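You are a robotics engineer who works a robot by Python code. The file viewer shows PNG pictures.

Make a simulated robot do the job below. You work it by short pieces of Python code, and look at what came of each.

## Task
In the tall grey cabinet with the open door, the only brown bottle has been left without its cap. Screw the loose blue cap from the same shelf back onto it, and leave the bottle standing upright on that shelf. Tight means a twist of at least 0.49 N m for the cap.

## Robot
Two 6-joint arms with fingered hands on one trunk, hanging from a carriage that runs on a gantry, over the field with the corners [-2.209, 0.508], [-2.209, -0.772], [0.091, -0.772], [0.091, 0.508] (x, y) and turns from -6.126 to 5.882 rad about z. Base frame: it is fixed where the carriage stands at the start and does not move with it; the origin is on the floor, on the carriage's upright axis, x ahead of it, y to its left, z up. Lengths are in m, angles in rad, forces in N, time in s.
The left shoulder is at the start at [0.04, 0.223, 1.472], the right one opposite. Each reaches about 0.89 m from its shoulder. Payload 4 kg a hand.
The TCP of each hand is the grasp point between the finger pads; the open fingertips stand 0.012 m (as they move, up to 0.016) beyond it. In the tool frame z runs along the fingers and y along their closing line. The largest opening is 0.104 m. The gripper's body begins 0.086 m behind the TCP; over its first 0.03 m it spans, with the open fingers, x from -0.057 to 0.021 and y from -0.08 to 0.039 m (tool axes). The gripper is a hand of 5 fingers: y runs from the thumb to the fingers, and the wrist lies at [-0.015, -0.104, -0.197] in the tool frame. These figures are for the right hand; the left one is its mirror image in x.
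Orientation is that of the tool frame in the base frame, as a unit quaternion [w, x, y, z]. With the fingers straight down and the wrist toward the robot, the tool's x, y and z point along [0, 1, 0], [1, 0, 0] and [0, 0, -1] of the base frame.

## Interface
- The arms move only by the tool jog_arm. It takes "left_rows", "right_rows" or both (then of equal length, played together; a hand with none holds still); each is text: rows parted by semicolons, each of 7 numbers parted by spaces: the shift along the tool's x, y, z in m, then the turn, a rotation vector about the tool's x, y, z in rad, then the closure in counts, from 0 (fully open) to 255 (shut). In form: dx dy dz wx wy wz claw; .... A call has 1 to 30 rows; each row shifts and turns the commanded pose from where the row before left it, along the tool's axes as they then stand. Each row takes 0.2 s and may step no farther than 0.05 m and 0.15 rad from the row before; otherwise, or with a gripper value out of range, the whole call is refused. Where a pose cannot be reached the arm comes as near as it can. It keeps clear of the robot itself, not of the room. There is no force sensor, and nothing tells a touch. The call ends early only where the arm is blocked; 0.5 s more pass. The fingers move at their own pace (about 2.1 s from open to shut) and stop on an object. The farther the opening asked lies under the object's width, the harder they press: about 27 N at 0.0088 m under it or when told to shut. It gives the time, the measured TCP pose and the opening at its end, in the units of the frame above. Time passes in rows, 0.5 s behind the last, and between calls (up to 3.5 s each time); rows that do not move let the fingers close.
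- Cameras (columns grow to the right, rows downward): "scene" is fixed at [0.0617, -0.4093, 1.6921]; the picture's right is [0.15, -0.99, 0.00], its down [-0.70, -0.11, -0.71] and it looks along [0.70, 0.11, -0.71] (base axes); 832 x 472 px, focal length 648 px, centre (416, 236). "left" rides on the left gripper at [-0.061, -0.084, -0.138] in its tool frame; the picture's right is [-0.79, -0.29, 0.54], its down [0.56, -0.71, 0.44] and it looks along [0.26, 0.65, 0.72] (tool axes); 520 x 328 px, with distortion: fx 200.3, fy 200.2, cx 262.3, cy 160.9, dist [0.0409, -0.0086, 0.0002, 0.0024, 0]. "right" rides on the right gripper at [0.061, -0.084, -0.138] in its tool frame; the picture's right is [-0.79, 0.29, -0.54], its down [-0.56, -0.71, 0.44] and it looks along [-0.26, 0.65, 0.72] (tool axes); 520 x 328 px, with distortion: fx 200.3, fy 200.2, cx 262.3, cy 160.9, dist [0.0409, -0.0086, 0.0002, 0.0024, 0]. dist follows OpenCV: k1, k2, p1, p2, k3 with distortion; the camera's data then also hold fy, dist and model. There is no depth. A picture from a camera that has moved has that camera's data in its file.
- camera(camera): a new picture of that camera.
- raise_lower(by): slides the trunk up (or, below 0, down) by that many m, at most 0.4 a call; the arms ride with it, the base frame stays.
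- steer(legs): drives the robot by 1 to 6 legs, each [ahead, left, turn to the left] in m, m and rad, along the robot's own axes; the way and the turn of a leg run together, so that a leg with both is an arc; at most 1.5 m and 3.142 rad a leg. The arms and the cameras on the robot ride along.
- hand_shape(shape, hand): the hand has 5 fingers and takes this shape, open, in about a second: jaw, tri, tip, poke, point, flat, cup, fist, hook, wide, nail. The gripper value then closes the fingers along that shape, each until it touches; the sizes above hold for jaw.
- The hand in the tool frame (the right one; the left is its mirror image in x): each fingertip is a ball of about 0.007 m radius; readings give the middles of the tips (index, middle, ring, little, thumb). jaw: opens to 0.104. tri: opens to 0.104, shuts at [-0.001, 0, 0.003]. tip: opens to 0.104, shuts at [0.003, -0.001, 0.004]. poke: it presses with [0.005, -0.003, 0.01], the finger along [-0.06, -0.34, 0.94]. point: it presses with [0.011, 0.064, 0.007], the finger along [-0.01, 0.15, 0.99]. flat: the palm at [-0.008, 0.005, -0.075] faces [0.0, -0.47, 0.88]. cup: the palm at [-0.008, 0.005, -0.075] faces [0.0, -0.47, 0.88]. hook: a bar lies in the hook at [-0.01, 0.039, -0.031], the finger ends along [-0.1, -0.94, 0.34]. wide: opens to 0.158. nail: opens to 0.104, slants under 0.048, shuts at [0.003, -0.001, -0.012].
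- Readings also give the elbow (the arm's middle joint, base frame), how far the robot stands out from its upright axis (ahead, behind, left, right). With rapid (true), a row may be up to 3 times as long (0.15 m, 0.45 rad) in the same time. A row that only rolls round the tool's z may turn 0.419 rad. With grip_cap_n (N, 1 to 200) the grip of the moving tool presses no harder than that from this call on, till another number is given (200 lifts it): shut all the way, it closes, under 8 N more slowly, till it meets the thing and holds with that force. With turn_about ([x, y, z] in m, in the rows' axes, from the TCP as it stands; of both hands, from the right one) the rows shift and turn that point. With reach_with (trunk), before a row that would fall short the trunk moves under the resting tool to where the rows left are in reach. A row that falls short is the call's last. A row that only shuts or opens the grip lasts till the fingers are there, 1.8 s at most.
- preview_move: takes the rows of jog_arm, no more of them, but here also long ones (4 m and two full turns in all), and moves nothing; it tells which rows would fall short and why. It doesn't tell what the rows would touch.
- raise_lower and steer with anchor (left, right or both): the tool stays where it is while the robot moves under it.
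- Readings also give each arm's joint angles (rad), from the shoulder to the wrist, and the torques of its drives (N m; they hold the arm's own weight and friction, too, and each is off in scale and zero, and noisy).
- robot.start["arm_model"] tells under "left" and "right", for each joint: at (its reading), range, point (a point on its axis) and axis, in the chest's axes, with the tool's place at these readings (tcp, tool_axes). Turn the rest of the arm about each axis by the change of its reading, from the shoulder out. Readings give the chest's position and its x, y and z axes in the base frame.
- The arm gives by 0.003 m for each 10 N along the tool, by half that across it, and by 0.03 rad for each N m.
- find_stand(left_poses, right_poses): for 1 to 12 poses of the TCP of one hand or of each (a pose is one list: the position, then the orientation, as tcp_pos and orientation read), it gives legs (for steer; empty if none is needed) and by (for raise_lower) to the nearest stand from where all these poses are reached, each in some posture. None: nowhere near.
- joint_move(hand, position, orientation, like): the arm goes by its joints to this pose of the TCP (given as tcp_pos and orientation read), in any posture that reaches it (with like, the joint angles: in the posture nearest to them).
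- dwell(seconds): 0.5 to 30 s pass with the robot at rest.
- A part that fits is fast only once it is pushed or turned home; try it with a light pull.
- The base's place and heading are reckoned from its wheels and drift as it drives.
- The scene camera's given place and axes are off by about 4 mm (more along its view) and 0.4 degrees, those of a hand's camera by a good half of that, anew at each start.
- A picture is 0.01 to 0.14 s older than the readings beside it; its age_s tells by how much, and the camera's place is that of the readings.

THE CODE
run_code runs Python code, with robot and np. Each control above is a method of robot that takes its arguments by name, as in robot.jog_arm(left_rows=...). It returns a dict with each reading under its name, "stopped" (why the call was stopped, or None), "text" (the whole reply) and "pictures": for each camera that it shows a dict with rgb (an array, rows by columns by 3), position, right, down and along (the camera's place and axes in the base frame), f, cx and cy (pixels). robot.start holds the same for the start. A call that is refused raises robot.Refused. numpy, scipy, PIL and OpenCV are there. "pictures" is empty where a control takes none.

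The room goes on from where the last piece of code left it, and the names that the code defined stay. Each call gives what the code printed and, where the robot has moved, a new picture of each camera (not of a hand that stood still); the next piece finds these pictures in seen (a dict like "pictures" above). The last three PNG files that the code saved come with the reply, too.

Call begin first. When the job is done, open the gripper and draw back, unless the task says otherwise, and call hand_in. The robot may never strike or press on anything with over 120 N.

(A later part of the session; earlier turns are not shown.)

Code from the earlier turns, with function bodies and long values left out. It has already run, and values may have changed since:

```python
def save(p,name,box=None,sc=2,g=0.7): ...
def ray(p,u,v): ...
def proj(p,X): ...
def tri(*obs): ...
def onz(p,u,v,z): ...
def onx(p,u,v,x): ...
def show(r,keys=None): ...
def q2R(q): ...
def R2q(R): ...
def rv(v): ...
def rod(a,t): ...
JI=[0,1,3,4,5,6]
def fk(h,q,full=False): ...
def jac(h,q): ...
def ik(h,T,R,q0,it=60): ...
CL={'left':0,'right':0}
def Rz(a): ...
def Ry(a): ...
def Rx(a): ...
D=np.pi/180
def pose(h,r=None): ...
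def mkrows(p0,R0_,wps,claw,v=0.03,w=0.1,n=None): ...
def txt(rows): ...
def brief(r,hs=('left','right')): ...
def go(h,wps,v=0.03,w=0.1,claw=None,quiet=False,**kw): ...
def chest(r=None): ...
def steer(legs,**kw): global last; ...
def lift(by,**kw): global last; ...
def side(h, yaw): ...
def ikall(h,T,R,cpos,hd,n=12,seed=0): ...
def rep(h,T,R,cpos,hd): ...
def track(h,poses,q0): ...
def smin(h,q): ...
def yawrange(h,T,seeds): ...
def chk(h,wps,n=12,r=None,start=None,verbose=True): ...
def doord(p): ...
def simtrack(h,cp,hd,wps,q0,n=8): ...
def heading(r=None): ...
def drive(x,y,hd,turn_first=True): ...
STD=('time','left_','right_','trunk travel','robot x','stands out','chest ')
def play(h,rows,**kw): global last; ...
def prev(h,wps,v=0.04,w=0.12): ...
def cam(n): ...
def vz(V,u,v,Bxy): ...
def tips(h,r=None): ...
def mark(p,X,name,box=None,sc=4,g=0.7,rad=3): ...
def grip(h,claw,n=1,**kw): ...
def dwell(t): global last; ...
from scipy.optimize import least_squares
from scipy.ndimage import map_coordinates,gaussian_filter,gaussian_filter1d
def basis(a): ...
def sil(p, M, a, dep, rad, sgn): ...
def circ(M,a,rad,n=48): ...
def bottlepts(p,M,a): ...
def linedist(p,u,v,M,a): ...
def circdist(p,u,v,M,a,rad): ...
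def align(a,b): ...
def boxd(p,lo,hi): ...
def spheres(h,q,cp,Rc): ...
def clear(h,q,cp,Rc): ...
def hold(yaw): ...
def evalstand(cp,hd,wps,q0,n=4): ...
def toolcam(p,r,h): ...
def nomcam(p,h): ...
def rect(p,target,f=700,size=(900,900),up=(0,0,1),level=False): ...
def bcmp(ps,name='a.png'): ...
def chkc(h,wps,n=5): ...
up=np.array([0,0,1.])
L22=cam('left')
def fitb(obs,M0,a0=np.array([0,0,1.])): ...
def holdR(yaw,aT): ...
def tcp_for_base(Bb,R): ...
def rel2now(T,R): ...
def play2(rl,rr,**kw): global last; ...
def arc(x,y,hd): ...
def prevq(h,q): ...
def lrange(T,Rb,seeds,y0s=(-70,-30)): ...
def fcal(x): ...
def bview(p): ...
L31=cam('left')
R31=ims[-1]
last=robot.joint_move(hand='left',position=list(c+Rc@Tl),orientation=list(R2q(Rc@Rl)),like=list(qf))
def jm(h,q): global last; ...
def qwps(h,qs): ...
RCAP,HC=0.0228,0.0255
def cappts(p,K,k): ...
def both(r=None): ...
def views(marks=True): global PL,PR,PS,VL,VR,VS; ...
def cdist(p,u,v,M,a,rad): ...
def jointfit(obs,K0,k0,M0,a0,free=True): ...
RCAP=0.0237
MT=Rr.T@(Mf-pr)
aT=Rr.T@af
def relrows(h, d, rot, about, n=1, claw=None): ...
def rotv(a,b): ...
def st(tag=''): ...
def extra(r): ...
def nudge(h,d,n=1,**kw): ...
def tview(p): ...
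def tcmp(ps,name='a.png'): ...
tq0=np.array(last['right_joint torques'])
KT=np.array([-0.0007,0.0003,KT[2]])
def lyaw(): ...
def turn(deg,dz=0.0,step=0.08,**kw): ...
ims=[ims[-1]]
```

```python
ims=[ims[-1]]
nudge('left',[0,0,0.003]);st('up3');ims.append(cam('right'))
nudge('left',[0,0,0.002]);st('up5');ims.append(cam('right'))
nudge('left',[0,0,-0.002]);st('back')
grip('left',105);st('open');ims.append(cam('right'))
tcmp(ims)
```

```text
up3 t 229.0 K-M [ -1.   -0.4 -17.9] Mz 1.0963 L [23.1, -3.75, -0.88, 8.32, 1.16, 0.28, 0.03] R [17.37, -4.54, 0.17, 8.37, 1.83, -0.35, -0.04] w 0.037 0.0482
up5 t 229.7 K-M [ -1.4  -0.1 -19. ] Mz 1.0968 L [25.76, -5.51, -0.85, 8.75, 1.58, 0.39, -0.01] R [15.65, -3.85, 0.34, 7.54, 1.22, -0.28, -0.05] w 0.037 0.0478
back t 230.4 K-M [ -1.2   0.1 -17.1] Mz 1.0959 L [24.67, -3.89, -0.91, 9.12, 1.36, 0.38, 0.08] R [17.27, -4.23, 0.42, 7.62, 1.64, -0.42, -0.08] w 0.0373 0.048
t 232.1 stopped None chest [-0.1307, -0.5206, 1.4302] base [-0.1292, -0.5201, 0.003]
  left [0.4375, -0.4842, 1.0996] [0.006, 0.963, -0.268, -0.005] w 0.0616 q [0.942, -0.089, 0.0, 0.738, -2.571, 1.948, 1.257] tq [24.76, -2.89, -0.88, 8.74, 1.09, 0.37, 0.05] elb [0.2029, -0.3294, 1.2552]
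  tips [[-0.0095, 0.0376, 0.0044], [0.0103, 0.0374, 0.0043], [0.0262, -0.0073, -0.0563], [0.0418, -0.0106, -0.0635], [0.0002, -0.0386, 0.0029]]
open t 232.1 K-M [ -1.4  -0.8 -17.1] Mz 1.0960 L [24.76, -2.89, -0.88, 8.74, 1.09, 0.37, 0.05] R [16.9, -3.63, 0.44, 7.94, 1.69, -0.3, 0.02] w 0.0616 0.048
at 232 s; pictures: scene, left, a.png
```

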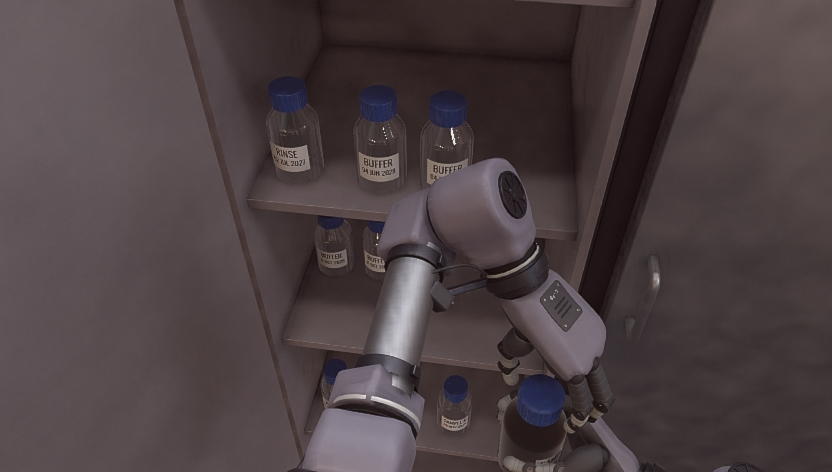

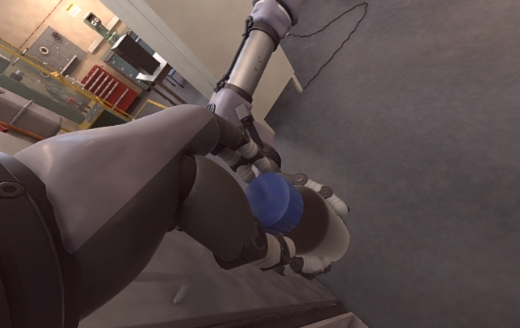

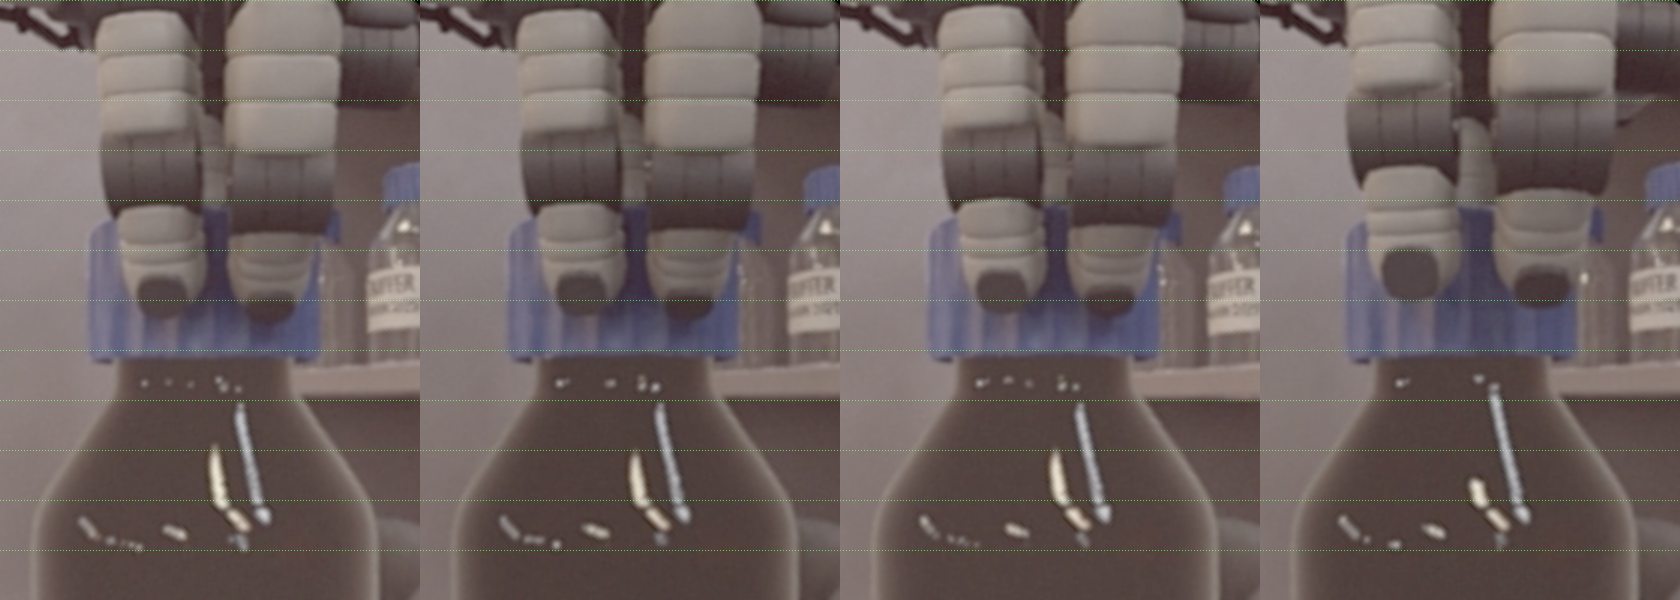

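```python
LOG=[]
def log(tag):
    LOG.append((tag,lyaw(),last));K,k,M,a=both()
    print('%-6s yaw %.1f'%(tag,lyaw()),'K-M',((K-M)*1000).round(1),'L',last['left_joint torques'][3:],'R',last['right_joint torques'][3:],'w',last['left_gripper_width'],last['right_gripper_width'])
def back(dz=0.0):
    play('left',[np.r_[np.zeros(6),105]]);CL['left']=105
    K,k,M,a=both()
    turn(lyaw()+55,dz,step=0.13);log('back')
def close(N):
    CL['left']=255;play('left',[np.r_[np.zeros(6),255]],grip_cap_n=N);log('closed')
def stroke(parts=3,deg=22,lim=-0.3):
    ims=[cam('right')]
    for i in range(parts):
        turn(deg,-0.004*deg/360,step=0.1);log('turn');ims.append(cam('right'))
        if last['left_joint torques'][6]<lim: break
    return ims
turn(-66,-0.0015,step=0.13);log('back');Ra=cam('right');La=cam('left')
close(15)
ims=stroke()
tcmp([Ra]+ims[:1]+ims[-2:]);bcmp((R31,ims[-1]),'b.png')
```

```text
back   yaw -54.7 K-M [ -1.5  -2.1 -20.1] L [9.04, 0.97, -0.43, -0.02] R [8.13, 1.68, -0.25, -0.01] w 0.0618 0.048
closed yaw -55.0 K-M [  0.   -0.4 -20.3] L [8.71, 0.87, -0.25, 0.05] R [8.22, 1.83, -0.13, 0.1] w 0.0388 0.0481
turn   yaw -76.9 K-M [ -0.7  -0.1 -20.8] L [9.12, 0.99, -0.27, -0.01] R [8.29, 1.65, -0.51, -0.01] w 0.0375 0.048
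turn   yaw -99.0 K-M [ -1.7   1.3 -19.4] L [9.18, 0.92, -0.57, -0.16] R [8.14, 1.69, -0.98, -0.17] w 0.0376 0.0476
turn   yaw -121.0 K-M [ -2.7   2.4 -19.7] L [9.1, 1.01, -0.56, -0.26] R [8.29, 1.58, -1.1, -0.26] w 0.0375 0.0478
at 240 s; pictures: scene, left, a.png, b.png
```

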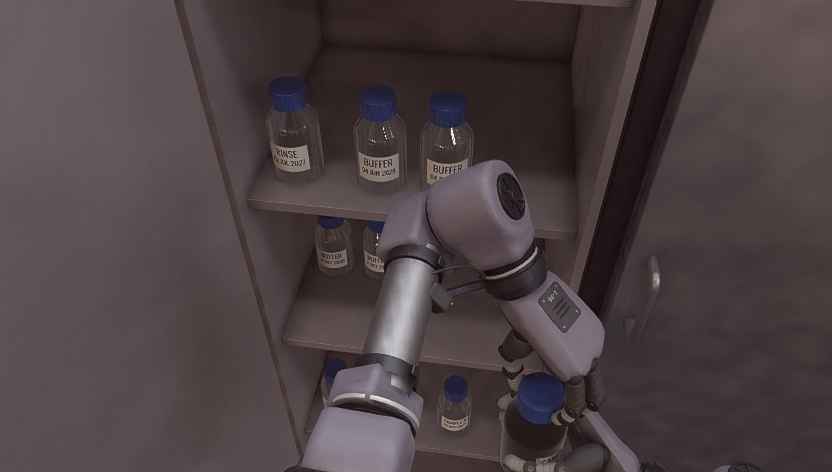

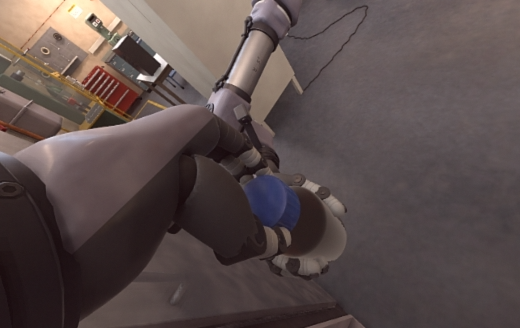

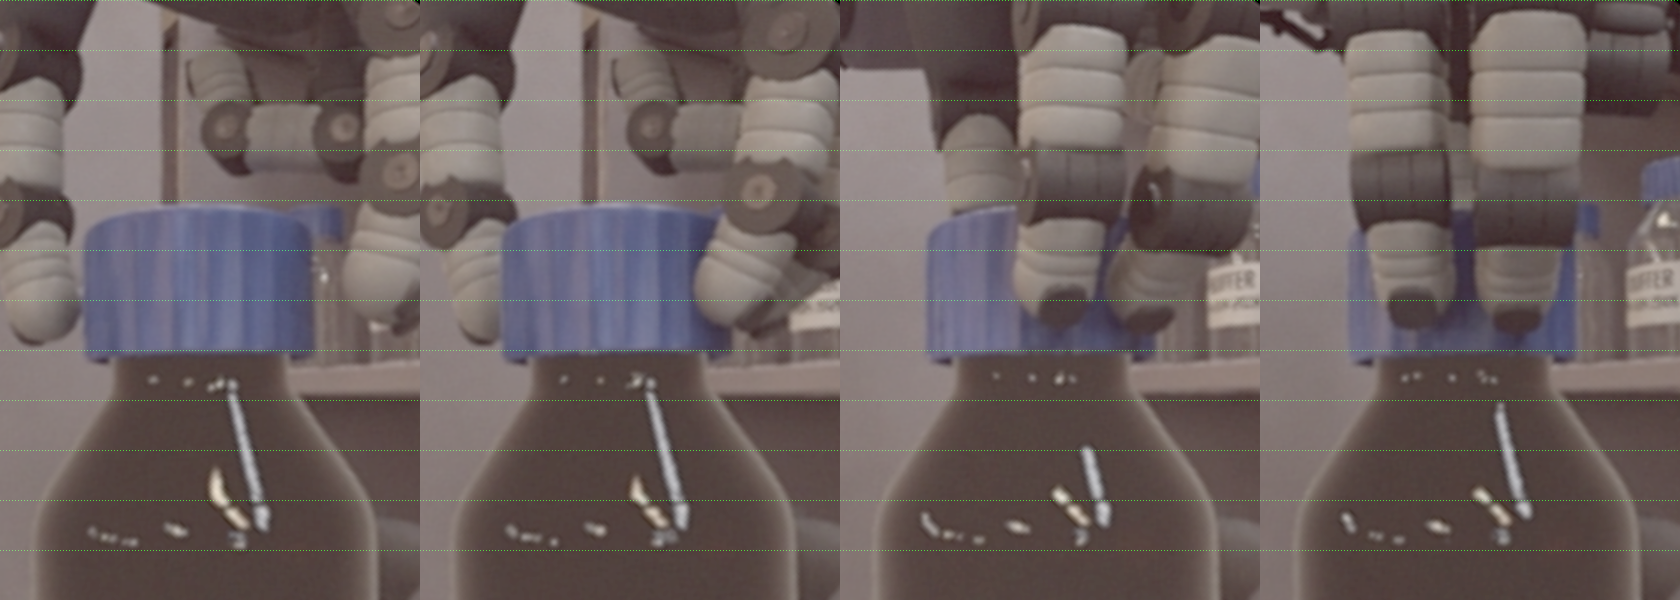

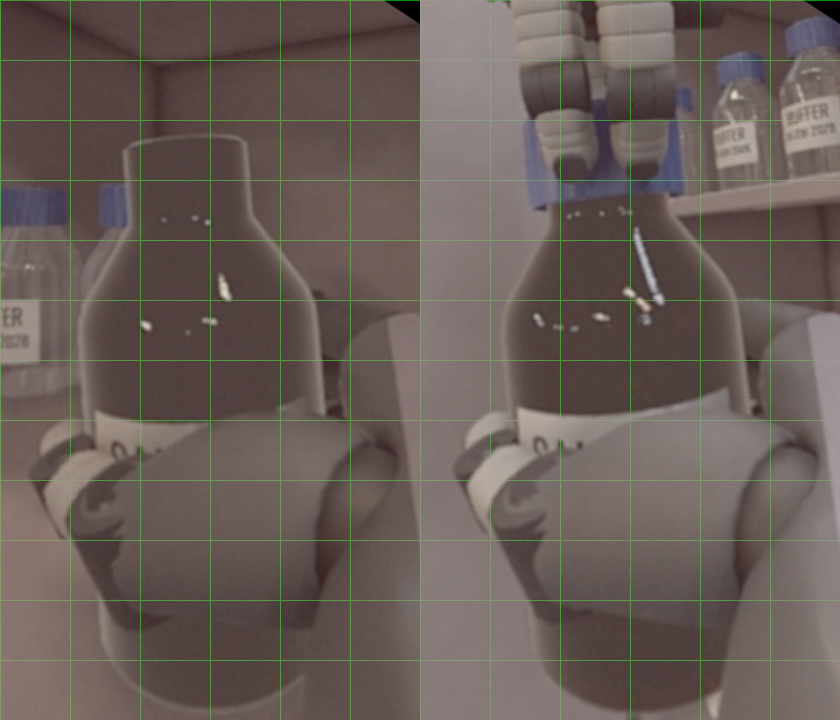

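```python
SIG=np.array([0.45,0.45,0.3,0.08,0.08,0.045])
def tq(r,h): return np.array(r[h+'_joint torques'])[JI]
def wrench(rs1,rs0,hs=('left','right'),verbose=True):
    # wrench that the left hand puts on the cap, about the cap's centre, from loaded readings rs1 against free ones rs0
    r=rs1[-1];c,Rc=chest(r);pr,Rr=pose('right',r);P0=pr+Rr@MT;A_=[];b=[]
    for h in hs:
        T,R,P,A=fk(h,r[h+'_joint angles'],True);P=P@Rc.T+c;A=A@Rc.T
        Jt=np.hstack([np.cross(A,P0-P),A])*(1 if h=='left' else -1)
        d=np.mean([tq(x,h) for x in rs1],0)-np.mean([tq(x,h) for x in rs0],0)
        A_.append(Jt/SIG[:,None]);b.append(d/SIG)
    A_=np.vstack(A_);b=np.concatenate(b);w=np.linalg.lstsq(A_,b,rcond=None)[0];sd=np.sqrt(np.diag(np.linalg.inv(A_.T@A_)))
    if verbose: print('   ',hs,'F',w[:3].round(1),'T',w[3:].round(2),'cw twist %.2f +- %.2f'%(-w[5],sd[5]),'res',np.sqrt(np.mean((A_@w-b)**2)).round(2))
    return w
def reads(n):
    return [dwell(0.5) for _ in range(n)]
r1=[last]+reads(2)
CL['left']=105;play('left',[np.r_[np.zeros(6),105]]);log('open')
r0=[last]+reads(2)
for hs in(('left','right'),('left',),('right',)): wrench(r1,r0,hs)
for r_ in r1+r0: print(r_['left_joint torques'],r_['right_joint torques'])
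Lo=cam('left');Ro=cam('right');tcmp([Ro]);mark(Lo,tips('left'),'b.png',box=(190,120,340,290),sc=5,rad=2);mark(La,tips('left'),'c.png',box=(190,120,340,290),sc=5,rad=2)
```

```text
open   yaw -120.9 K-M [ -0.    0.1 -21.2] L [8.88, 1.1, 0.4, 0.05] R [7.98, 1.64, -0.31, -0.01] w 0.0613 0.0474
    ('left', 'right') F [ 4.1 -0.9 -0.8] T [ 0.   -0.08 -0.06] cw twist 0.06 +- 0.05 res 0.61
    ('left',) F [ 8.3 -1.  -1.3] T [-0.07  0.75 -0.45] cw twist 0.45 +- 0.34 res 0.0
    ('right',) F [ 4.6 -1.2 -1.4] T [ 0.12 -0.17  0.15] cw twist -0.15 +- 0.52 res 0.0
[26.09, -2.62, -0.74, 9.1, 1.01, -0.56, -0.26] [16.16, -5.2, 0.27, 8.29, 1.58, -1.1, -0.26]
[26.05, -2.64, -0.73, 9.09, 1.04, -0.55, -0.23] [16.07, -4.44, 0.47, 7.9, 1.78, -1.18, -0.37]
[25.84, -2.76, -1.03, 9.13, 1.06, -0.63, -0.23] [16.18, -5.03, 0.4, 7.97, 1.55, -1.15, -0.27]
[24.39, -3.1, -0.78, 8.88, 1.1, 0.4, 0.05] [17.22, -3.57, 0.31, 7.98, 1.64, -0.31, -0.01]
[24.82, -2.93, -0.82, 8.8, 1.11, 0.4, 0.04] [17.04, -3.58, 0.38, 8.09, 1.67, -0.33, 0.0]
[24.76, -3.04, -0.77, 8.74, 1.08, 0.42, 0.05] [17.07, -3.72, 0.37, 7.94, 1.66, -0.29, 0.01]
at 244 s; pictures: scene, left, a.png, b.png, c.png
```

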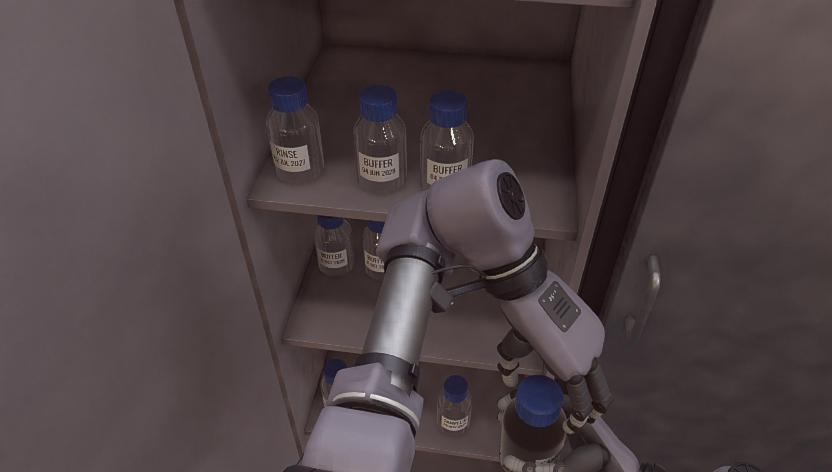

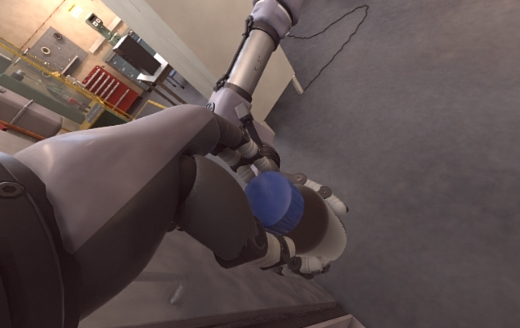

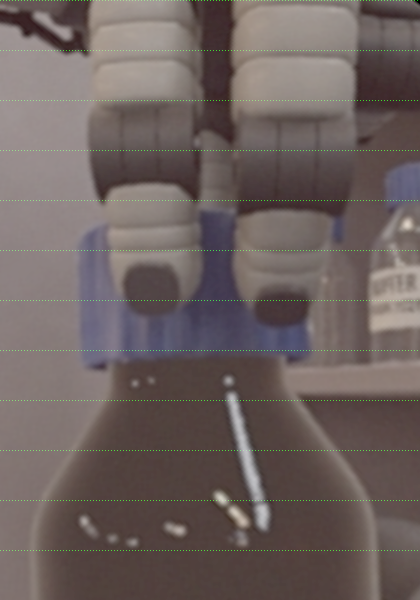

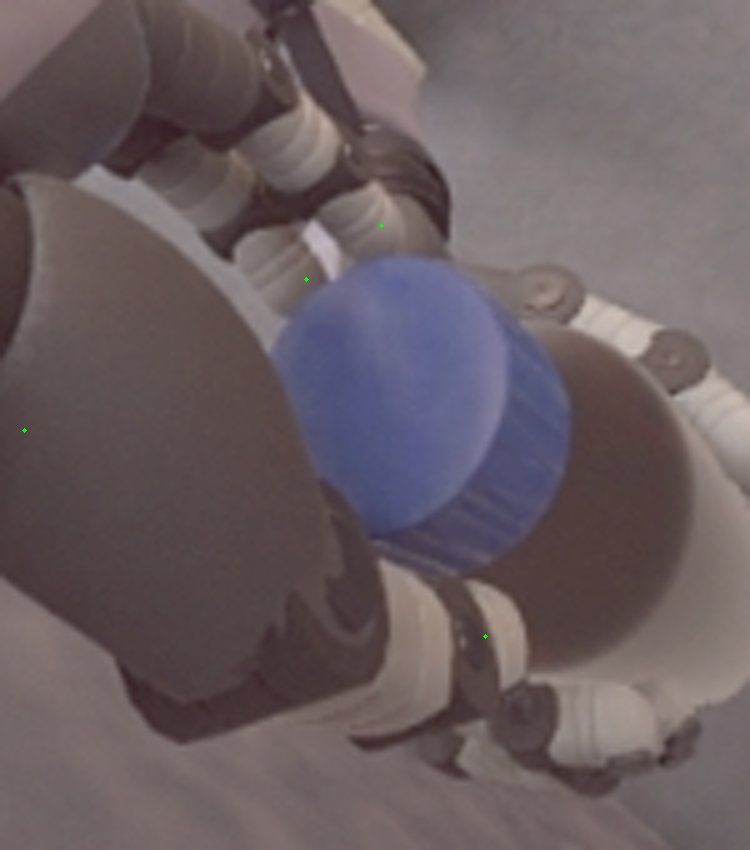

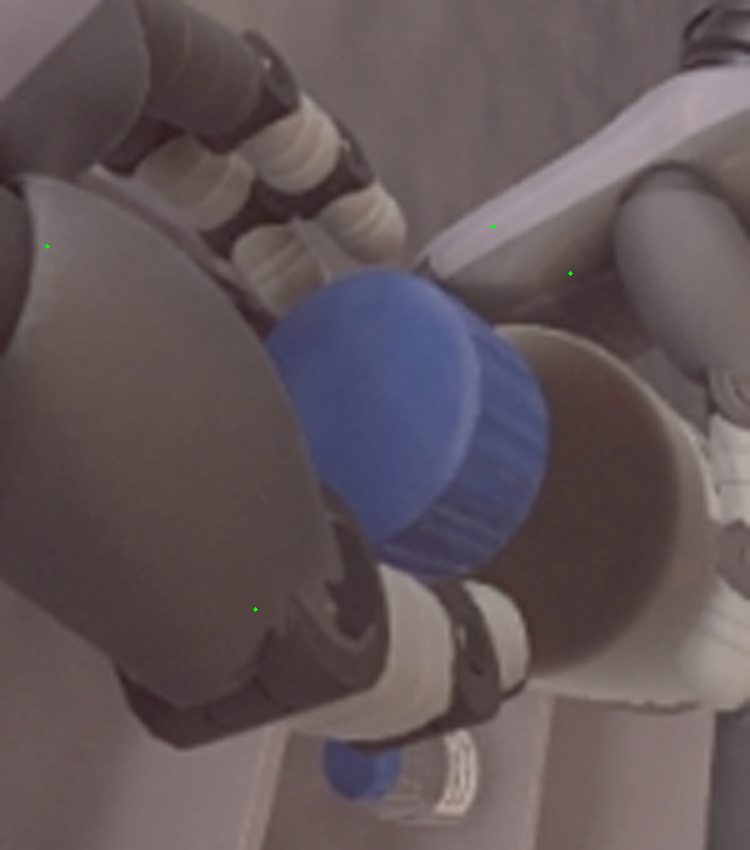

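```python
from scipy.spatial import ConvexHull
def blueness(p):
    im=p['rgb'].astype(float);return gaussian_filter((im[...,2]-im[...,0])/(im.sum(2)/3+15),0.6)
def capfit(p,K0,k0,freez=False,name=None,it=4):
    Bm=blueness(p);K=np.array(K0,float);e1,e2=basis(k0)
    for j in range(it):
        X=np.vstack([circ(K,k0,RCAP,60),circ(K+HC*k0,k0,RCAP-0.0004,60)]);uv=proj(p,X);hv=ConvexHull(uv).vertices
        U=uv[hv];t=np.roll(U,-1,0)-np.roll(U,1,0);n=np.c_[t[:,1],-t[:,0]];n/=np.linalg.norm(n,axis=1)[:,None];n*=np.sign(((U-U.mean(0))*n).sum(1))[:,None]
        rg=7 if j==0 else 3;ss=np.arange(-rg,rg+.01,0.2);idx=[];tg=[]
        for i in range(len(U)):
            pr=map_coordinates(Bm,[U[i,1]+ss*n[i,1],U[i,0]+ss*n[i,0]],order=1);g=-np.gradient(gaussian_filter1d(pr,2));m=g.argmax()
            if 0<m<len(ss)-1 and pr[0]-pr[-1]>0.25: idx.append(i);tg.append(U[i]+ss[m]*n[i])
        idx=np.array(idx);tg=np.array(tg);Xi=X[hv][idx]
        def f(x):
            d=x[0]*e1+x[1]*e2+x[2]*k0;return np.r_[((proj(p,Xi+d)-tg)*n[idx]).sum(1),x[2]*(300 if freez else 1e5)]
        so=least_squares(f,np.zeros(3),x_scale=0.001,loss='cauchy',f_scale=0.5);K=K+so.x[0]*e1+so.x[1]*e2+so.x[2]*k0
    return K,len(idx),float(np.median(abs(so.fun)))
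kz=np.array([0,0,-1.])
for nm,p,z in(('ref',L31,0.0207),('ref22',L22,0.0207),('yaw-55',La,0.0185),('yaw-121',Lo,0.018)):
    print(nm,capfit(nomcam(p,'left'),[0,0,z],kz),capfit(nomcam(p,'left'),[0,0,z],kz,True))
```

```text
ref (array([-0.0006738 ,  0.00444171,  0.02069995]), 38, 0.19867223487053537) (array([-0.00075999,  0.00415799,  0.02026674]), 38, 0.18708367587164446)
ref22 (array([-0.00087121,  0.00413307,  0.02069989]), 38, 0.20486007229594203) (array([-0.00102971,  0.00364537,  0.01994846]), 38, 0.196351038398821)
yaw-55 (array([0.00048909, 0.00210031, 0.0184998 ]), 45, 0.20117504846476442) (array([0.00023769, 0.0014088 , 0.01721601]), 45, 0.21090482514685727)
yaw-121 (array([-0.00365996,  0.00139733,  0.01799958]), 47, 0.3774868881412511) (array([-0.00428241,  0.00039265,  0.01573915]), 47, 0.21466468543064515)
at 244 s; pictures: none, as the robot has not moved
```

```python
KT=np.array([0.0,0.0,0.0207]);REF=np.array([-0.0009,0.0039,0.020])
def centre(zoff=-0.002):
    p=cam('left');K,n,e=capfit(nomcam(p,'left'),REF+[0,0,-0.002],kz,True)
    d=K-REF;d[2]=np.clip(d[2]-zoff,-0.001,0.001)*0.5
    print('   centre',((K-REF)*1000).round(1),n,round(e,2))
    if n>20 and np.linalg.norm(d)<0.008: play('left',[np.r_[d,0,0,0,CL['left']]])
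turn(lyaw()+55,0,step=0.13);centre()
BASE=[(lyaw(),[last])]
for i in range(3):
    turn(22,0,step=0.13);BASE.append((lyaw(),[last,dwell(0.5)]))
def base_at(y):
    ys=np.array([b[0] for b in BASE])[::-1];out={}
    for h in('left','right'):
        T=np.array([np.mean([x[h+'_joint torques'] for x in b[1]],0) for b in BASE])[::-1]
        out[h+'_joint torques']=[np.interp(y,ys,T[:,j]) for j in range(7)] if h=='left' else T.mean(0)
    return [out]
def stroke(parts=3,deg=22,lim=0.3):
    ims=[cam('right')]
    for i in range(parts):
        turn(deg,-0.004*deg/360,step=0.1);log('turn');ims.append(cam('right'))
        w_=wrench([last],base_at(lyaw()))
        if -w_[5]>lim or np.linalg.norm(w_[:3])>12: break
    return ims
turn(lyaw()+55,0,step=0.13);centre();close(15);wrench([last],base_at(lyaw()))
ims=stroke()
tcmp(ims);bcmp((R31,ims[-1]),'b.png')
```

```text
centre [ 1.1 -5.2 -3.8] 38 0.16
   centre [ 0.9 -0.4 -3.1] 45 0.19
closed yaw -55.0 K-M [ -0.9   3.8 -22. ] L [9.42, 0.92, -0.37, 0.07] R [7.94, 1.57, -0.17, 0.07] w 0.0384 0.0471
    ('left', 'right') F [-0.5  0.8  0.6] T [ 0.02 -0.    0.03] cw twist -0.03 +- 0.05 res 0.66
turn   yaw -76.6 K-M [ -0.8   4.2 -22.2] L [9.33, 1.08, -0.24, 0.07] R [7.6, 1.56, -0.3, -0.05] w 0.0382 0.0471
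    ('left', 'right') F [0.3 1.3 1.1] T [-0.05  0.08 -0.06] cw twist 0.06 +- 0.05 res 0.46
turn   yaw -98.6 K-M [ -1.   5. -23.] L [9.33, 0.92, -0.01, 0.03] R [8.58, 1.64, -0.37, 0.06] w 0.0381 0.0466
    ('left', 'right') F [ 0.2  0.2 -0.4] T [ 0.08 -0.09 -0.04] cw twist 0.04 +- 0.05 res 0.67
turn   yaw -120.8 K-M [ -1.2   5.5 -23.1] L [8.25, 1.0, 0.32, -0.05] R [8.06, 1.7, -0.36, -0.1] w 0.0381 0.0466
    ('left', 'right') F [ 0.1 -0.5 -0.4] T [ 0.06  0.02 -0.09] cw twist 0.09 +- 0.05 res 0.91
at 260 s; pictures: scene, left, a.png, b.png
```

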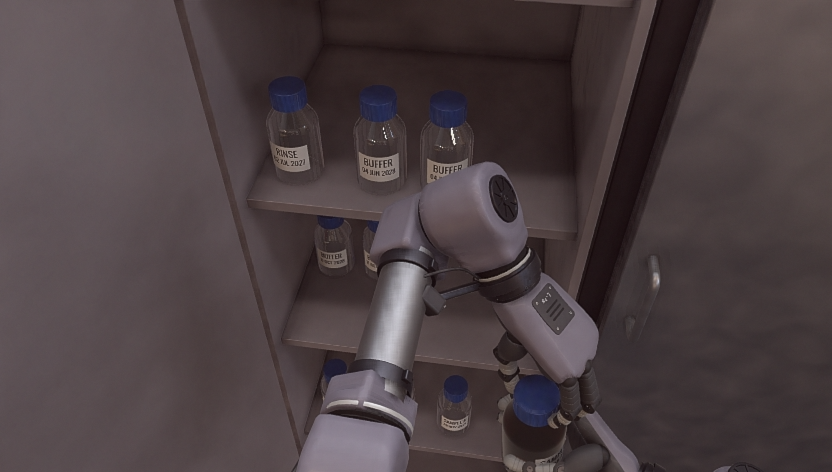

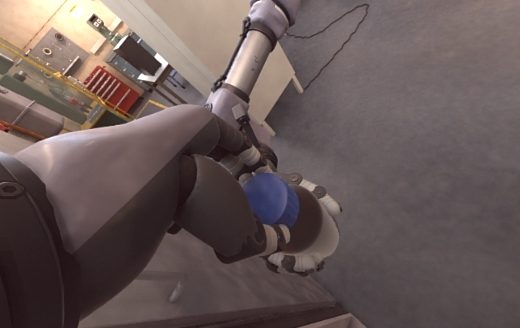

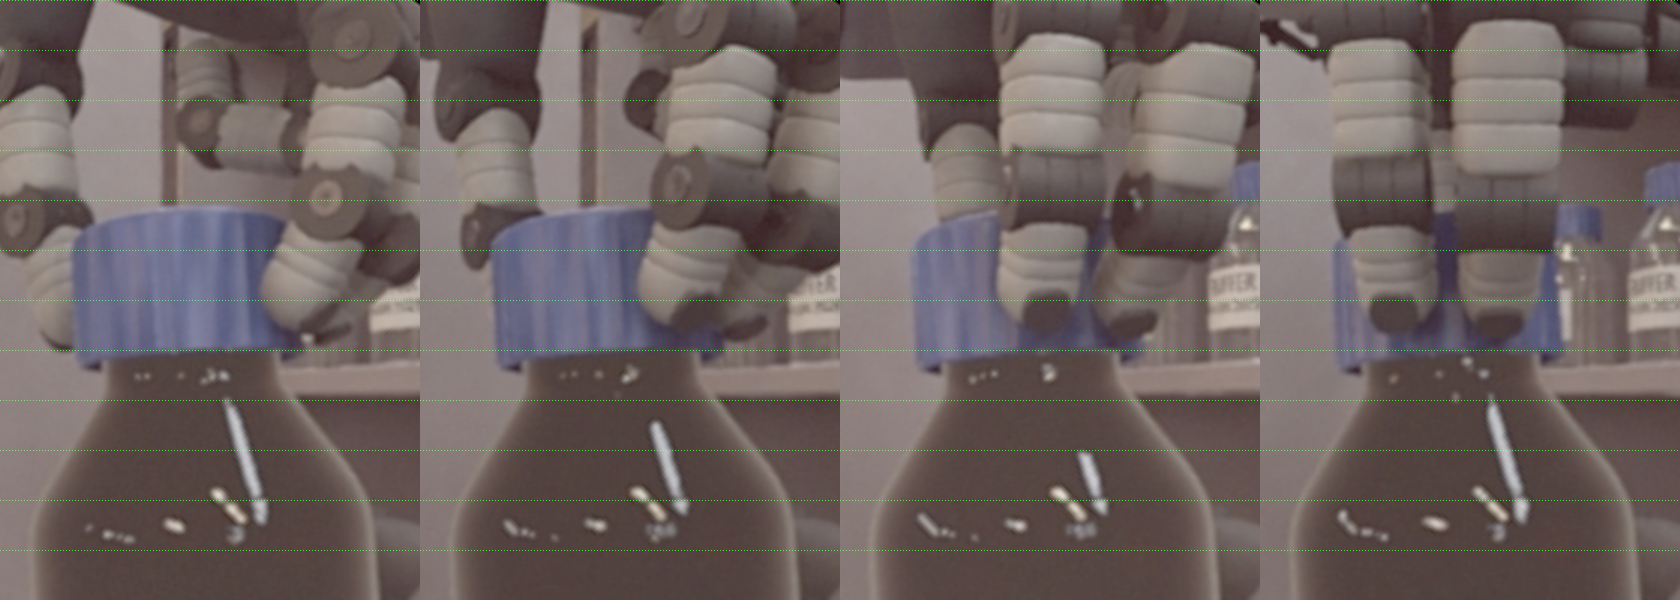

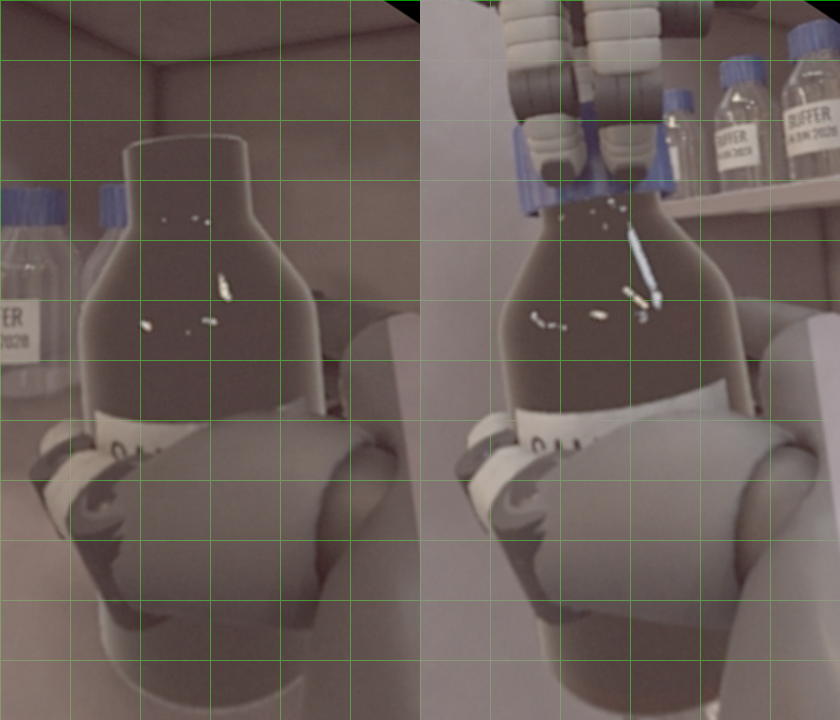

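```python
def openL():
    CL['left']=105;play('left',[np.r_[np.zeros(6),105]]);log('open')
openL()
K,k,M,a=both();pr,Rr=pose('right')
an=np.array([-0.008,0.062,1]);an/=np.linalg.norm(an);Mn=M+[-0.0008,0.0058,0.001]
MT=Rr.T@(Mn-pr);aT=Rr.T@an;print(MT,aT)
wr_=relrows('right',[0,0,0],rotv(an,up),Mn,3)
print(robot.preview_move(right_rows=txt(wr_))['text'].split('\n')[0])
play('right',wr_);brief(last,('right',))
rb=[last,dwell(0.5)]
for b in BASE: b[1][:]=[dict(x,**{'right_joint torques':np.mean([y['right_joint torques'] for y in rb],0)}) for x in b[1]]
turn(lyaw()+55,0,step=0.13);centre();views()
```

```text
open   yaw -120.8 K-M [ -1.1   5.4 -23.4] L [8.68, 1.08, 0.38, 0.08] R [7.93, 1.68, -0.32, -0.01] w 0.0606 0.0465
[ 0.07764867  0.01548878 -0.02549952] [9.84011669e-01 1.78103760e-01 2.93620564e-04]
every row is in reach
t 263.1 stopped None chest [-0.1307, -0.5206, 1.4302] base [-0.1292, -0.5201, 0.003]
  right [0.4304, -0.4539, 1.0184] [-0.498, 0.407, 0.579, 0.502] w 0.0465 q [0.433, -0.119, 0.0, 0.946, 1.689, -1.065, -0.419] tq [16.64, -4.25, 0.37, 7.71, 1.68, -0.36, 0.02] elb [0.08, -0.7036, 1.133]
   centre [ 1.2 -1.8 -4.3] 44 0.2
at 267 s; pictures: scene, right, left, a.png, b.png, c.png
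```

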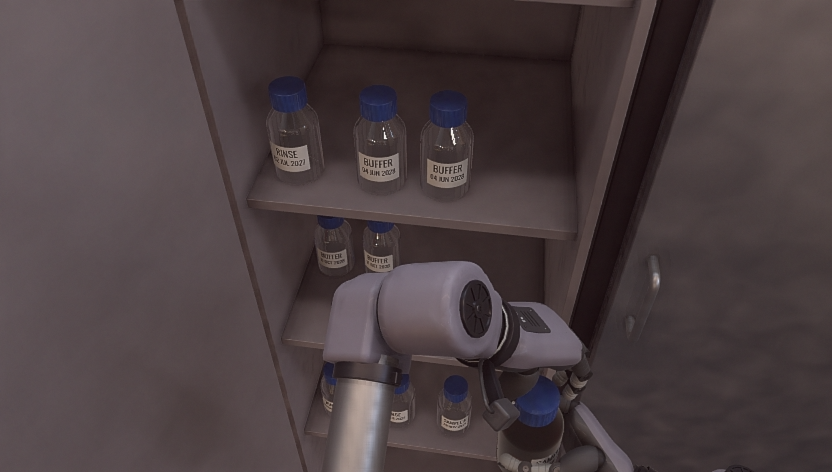

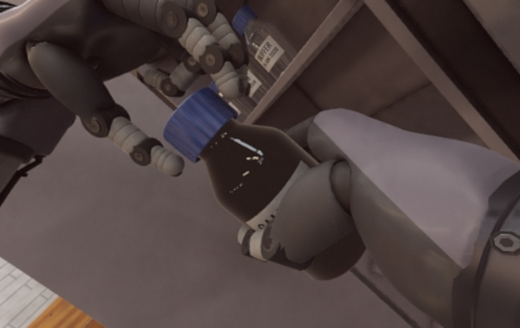

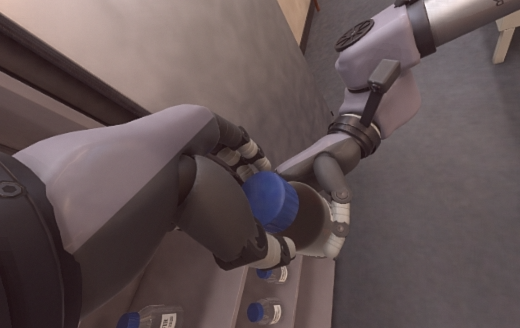

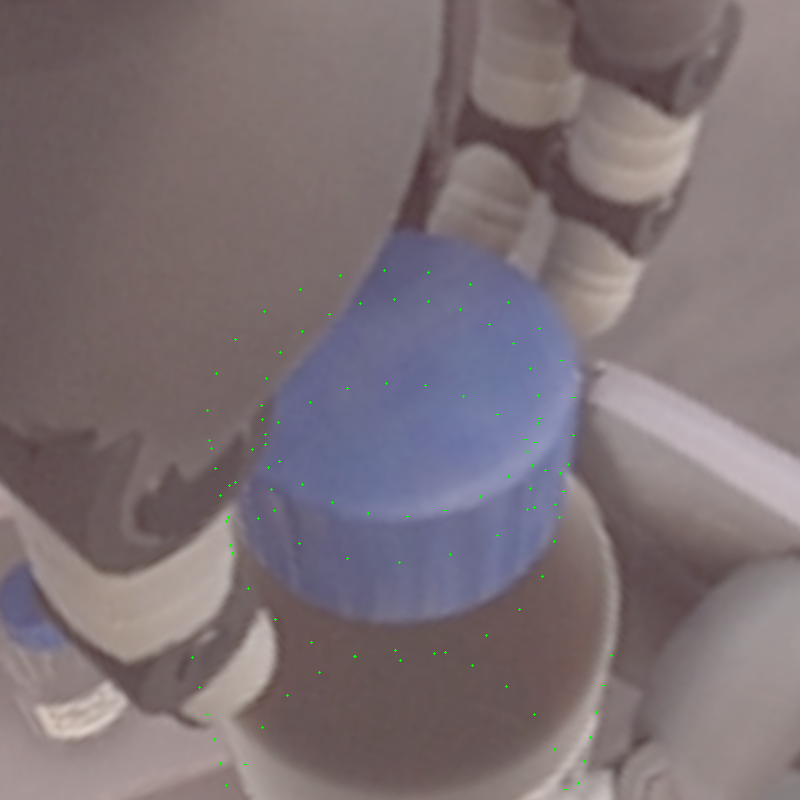

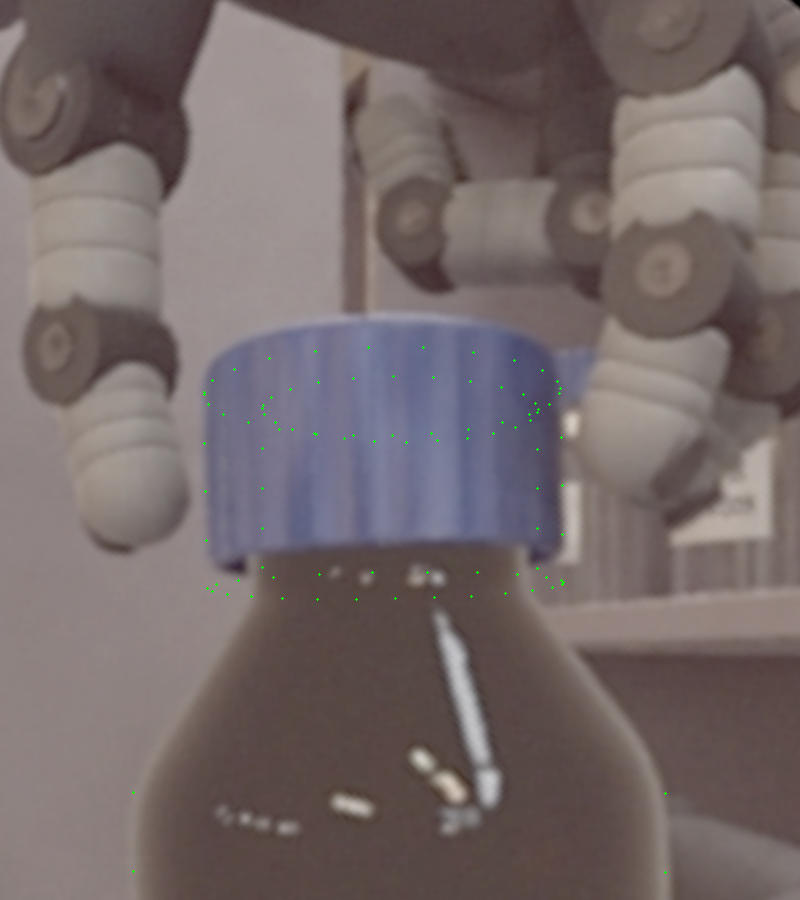

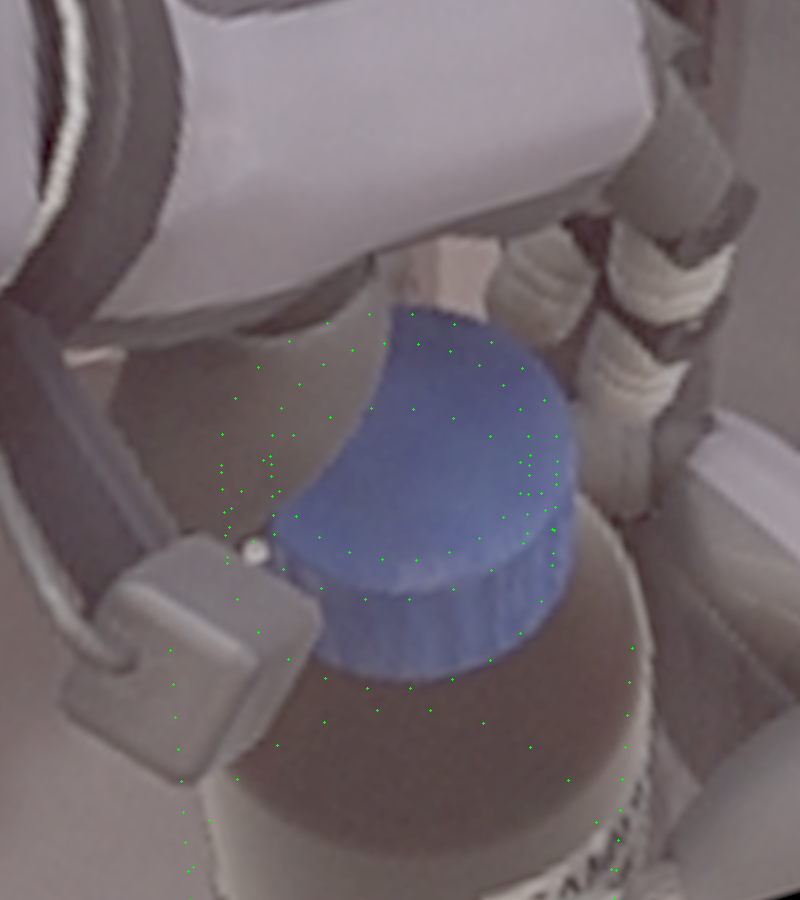

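```python
def relevel(an,dM):
    global MT,aT
    K,k,M,a=both();pr,Rr=pose('right')
    an=np.array(an,float);an/=np.linalg.norm(an);Mn=M+dM
    MT=Rr.T@(Mn-pr);aT=Rr.T@an;print(MT,aT)
    play('right',relrows('right',[0,0,0],rotv(an,up),Mn,2));brief(last,('right',))
relevel([-0.008,0.035,1],[-0.0005,0.002,0])
nudge('left',[0,0,0.001]);centre()
rb=[last]
close(20);wrench([last],base_at(lyaw()))
ims=stroke()
tcmp(ims);bcmp((R31,ims[-1]),'b.png')
```

```text
[ 0.07767741  0.01533472 -0.02344393] [0.98448474 0.17192477 0.03509518]
t 267.5 stopped None chest [-0.1308, -0.5206, 1.4302] base [-0.1292, -0.5201, 0.003]
  right [0.4287, -0.451, 1.0188] [-0.506, 0.401, 0.569, 0.51] w 0.0457 q [0.447, -0.119, 0.0, 0.899, 1.74, -1.073, -0.45] tq [16.9, -3.45, 0.39, 8.02, 1.7, -0.5, 0.02] elb [0.0841, -0.702, 1.1327]
   centre [-0.2 -1.1 -2.9] 46 0.19
closed yaw -54.9 K-M [  0.3   0.5 -22.4] L [9.25, 1.01, -0.42, 0.05] R [7.94, 1.8, -0.4, 0.04] w 0.0376 0.0464
    ('left', 'right') F [-0.1  0.6  0.3] T [-0.08  0.05 -0.03] cw twist 0.03 +- 0.05 res 0.64
turn   yaw -77.2 K-M [ -0.3   0.6 -22.6] L [9.11, 1.3, 0.06, 0.1] R [7.61, 1.55, -0.3, 0.01] w 0.0368 0.046
    ('left', 'right') F [-0.9  0.   1. ] T [-0.02  0.11 -0.13] cw twist 0.13 +- 0.05 res 0.44
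turn   yaw -98.9 K-M [ -0.4   0.8 -22.9] L [8.44, 1.24, 0.41, 0.09] R [7.62, 1.99, -0.51, 0.03] w 0.0368 0.0462
    ('left', 'right') F [-0.5  0.7 -0.1] T [-0.22  0.21 -0.16] cw twist 0.16 +- 0.05 res 1.04
turn   yaw -121.1 K-M [ -0.1   1.1 -21.7] L [8.26, 1.25, 0.5, -0.01] R [7.56, 1.77, -0.44, -0.02] w 0.0368 0.0457
    ('left', 'right') F [-0.6 -0.9 -0. ] T [-0.06  0.08 -0.11] cw twist 0.11 +- 0.05 res 0.91
at 275 s; pictures: scene, left, a.png, b.png
```

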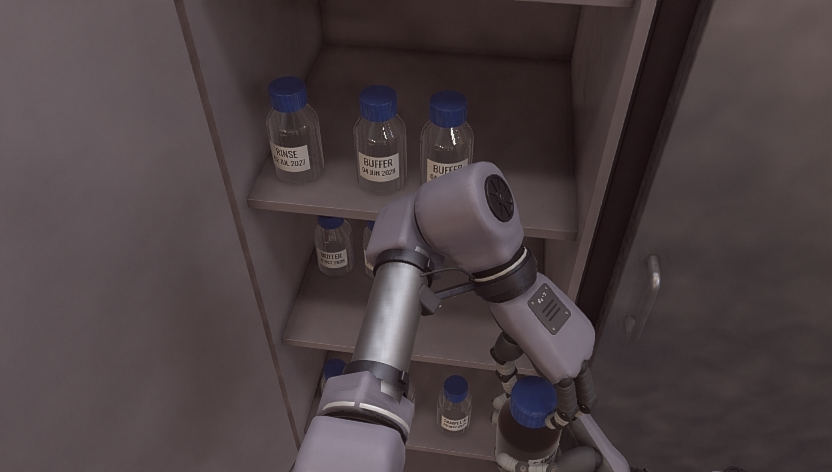

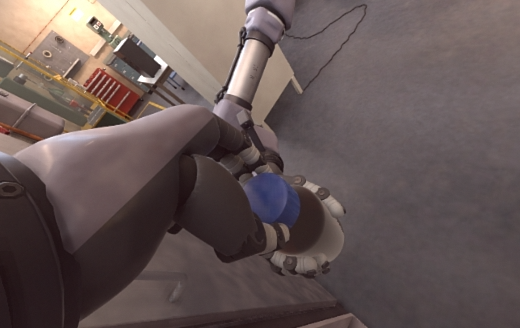

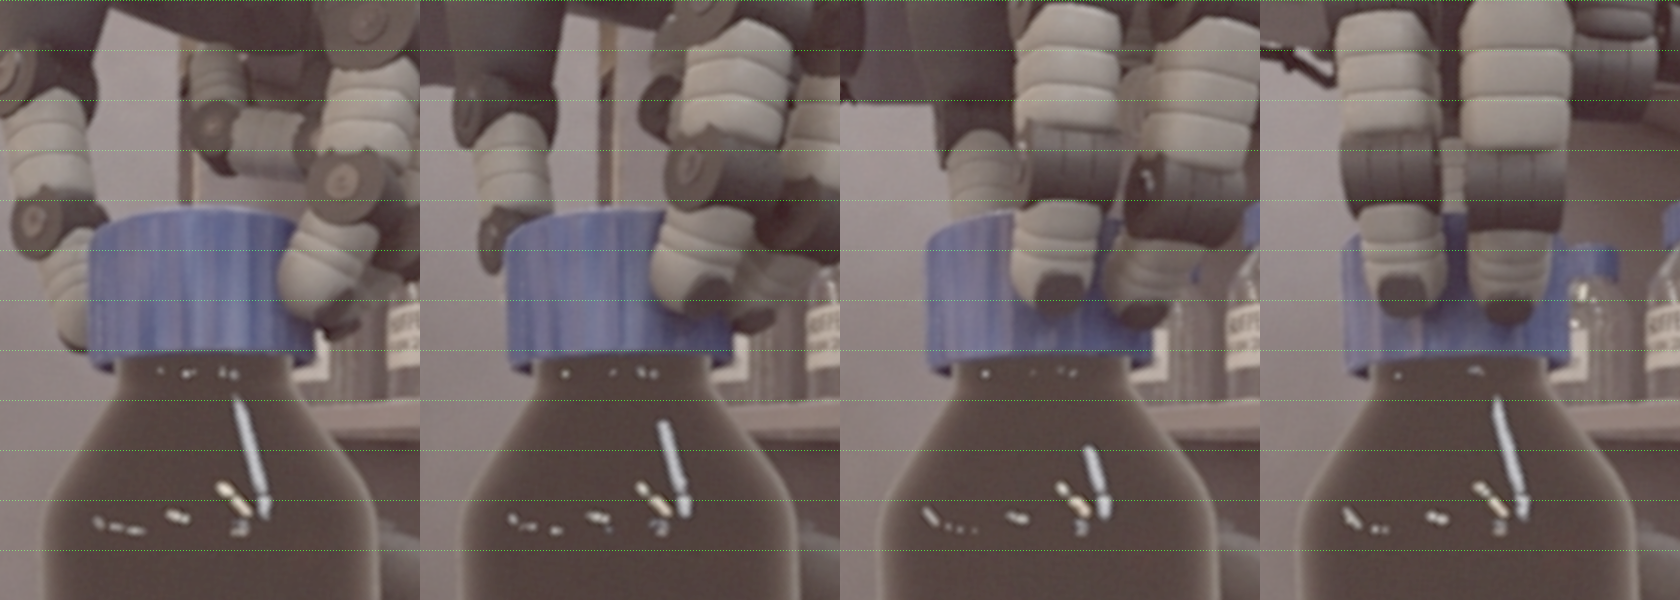

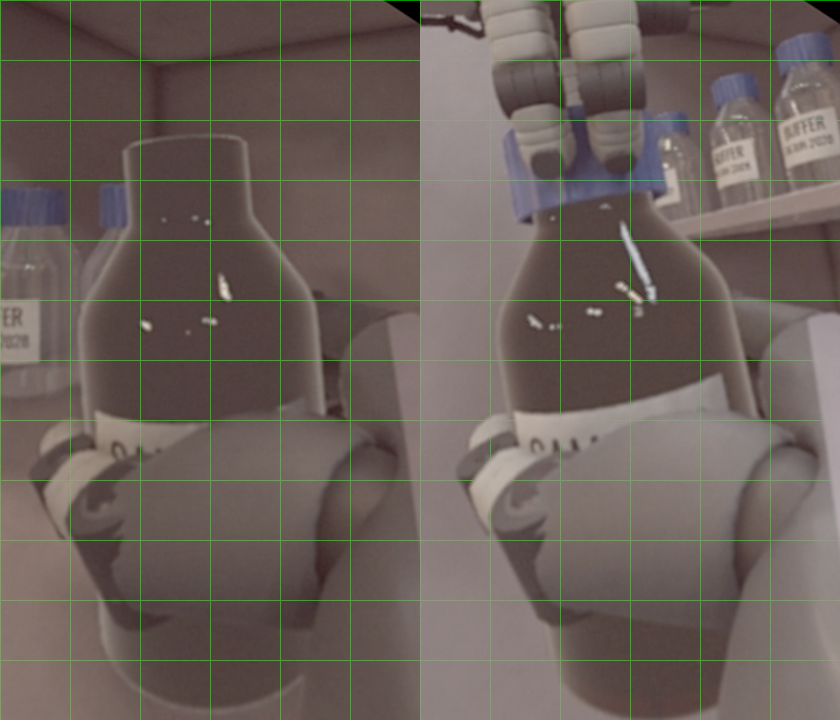

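```python
openL()
relevel([-0.008,0.025,1],[-0.0005,0.002,0.0003])
rb=[last,dwell(0.5)]
for b in BASE: b[1][:]=[dict(x,**{'right_joint torques':np.mean([y['right_joint torques'] for y in rb],0)}) for x in b[1]]
turn(lyaw()+55,0,step=0.13);centre()
close(200);wrench([last],base_at(lyaw()))
ims=stroke(parts=6,deg=11,lim=0.4)
tcmp([ims[0]]+ims[-3:]);bcmp((R31,ims[-1]),'b.png')
```

```text
open   yaw -121.1 K-M [ -0.1   0.6 -21.8] L [8.77, 1.07, 0.34, 0.04] R [7.87, 1.76, -0.51, 0.0] w 0.0605 0.0457
[ 0.07793735  0.01521057 -0.02138068] [0.98366814 0.17044437 0.05784202]
t 277.1 stopped None chest [-0.1307, -0.5206, 1.4302] base [-0.1292, -0.5201, 0.003]
  right [0.4291, -0.4479, 1.0199] [-0.513, 0.396, 0.56, 0.516] w 0.0457 q [0.457, -0.119, 0.0, 0.862, 1.777, -1.082, -0.473] tq [17.66, -4.08, 0.48, 7.82, 1.69, -0.6, 0.06] elb [0.0855, -0.7047, 1.1378]
   centre [ 1.  -0.7 -2.7] 45 0.19
closed yaw -55.0 K-M [ -1.2  -1.4 -22.3] L [9.25, 1.03, -0.51, 0.03] R [7.31, 1.8, -0.56, -0.01] w 0.0352 0.0455
    ('left', 'right') F [0.2 0.6 0.6] T [-0.06  0.04 -0.01] cw twist 0.01 +- 0.05 res 0.74
turn   yaw -66.1 K-M [ -1.   -1.5 -22.3] L [9.44, 1.22, -0.2, 0.1] R [7.34, 1.64, -0.54, 0.03] w 0.0342 0.0455
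    ('left', 'right') F [-0.3  1.   1.5] T [-0.11  0.12 -0.09] cw twist 0.09 +- 0.05 res 0.53
turn   yaw -76.7 K-M [ -1.2  -1.5 -22.6] L [8.96, 1.24, -0.07, 0.13] R [7.25, 1.74, -0.52, 0.09] w 0.0342 0.0455
    ('left', 'right') F [-0.5  0.9  1.1] T [-0.15  0.1  -0.07] cw twist 0.07 +- 0.05 res 0.81
turn   yaw -88.0 K-M [ -0.8  -1.3 -22.5] L [9.09, 1.21, 0.17, 0.1] R [7.44, 1.82, -0.5, 0.07] w 0.0342 0.0455
    ('left', 'right') F [-0.8  0.4  0.6] T [-0.1   0.08 -0.09] cw twist 0.09 +- 0.05 res 0.6
turn   yaw -98.6 K-M [ -1.   -1.1 -22.6] L [8.49, 1.18, 0.44, 0.12] R [7.71, 2.01, -0.52, 0.06] w 0.0342 0.0455
    ('left', 'right') F [-1.1  0.1 -0.3] T [-0.13  0.14 -0.11] cw twist 0.11 +- 0.05 res 0.81
turn   yaw -109.8 K-M [ -0.6  -0.4 -23.5] L [8.54, 1.08, 0.38, 0.09] R [7.8, 2.0, -0.6, 0.1] w 0.0342 0.0455
    ('left', 'right') F [-0.7  0.2 -0.6] T [-0.1   0.07 -0.05] cw twist 0.05 +- 0.05 res 0.72
turn   yaw -120.9 K-M [ -0.6  -0.4 -23.5] L [8.11, 1.18, 0.56, 0.08] R [7.86, 1.77, -0.55, 0.09] w 0.0341 0.0455
    ('left', 'right') F [-1.2 -1.  -0.5] T [ 0.01  0.04 -0.07] cw twist 0.07 +- 0.05 res 0.57
at 288 s; pictures: scene, left, a.png, b.png
```

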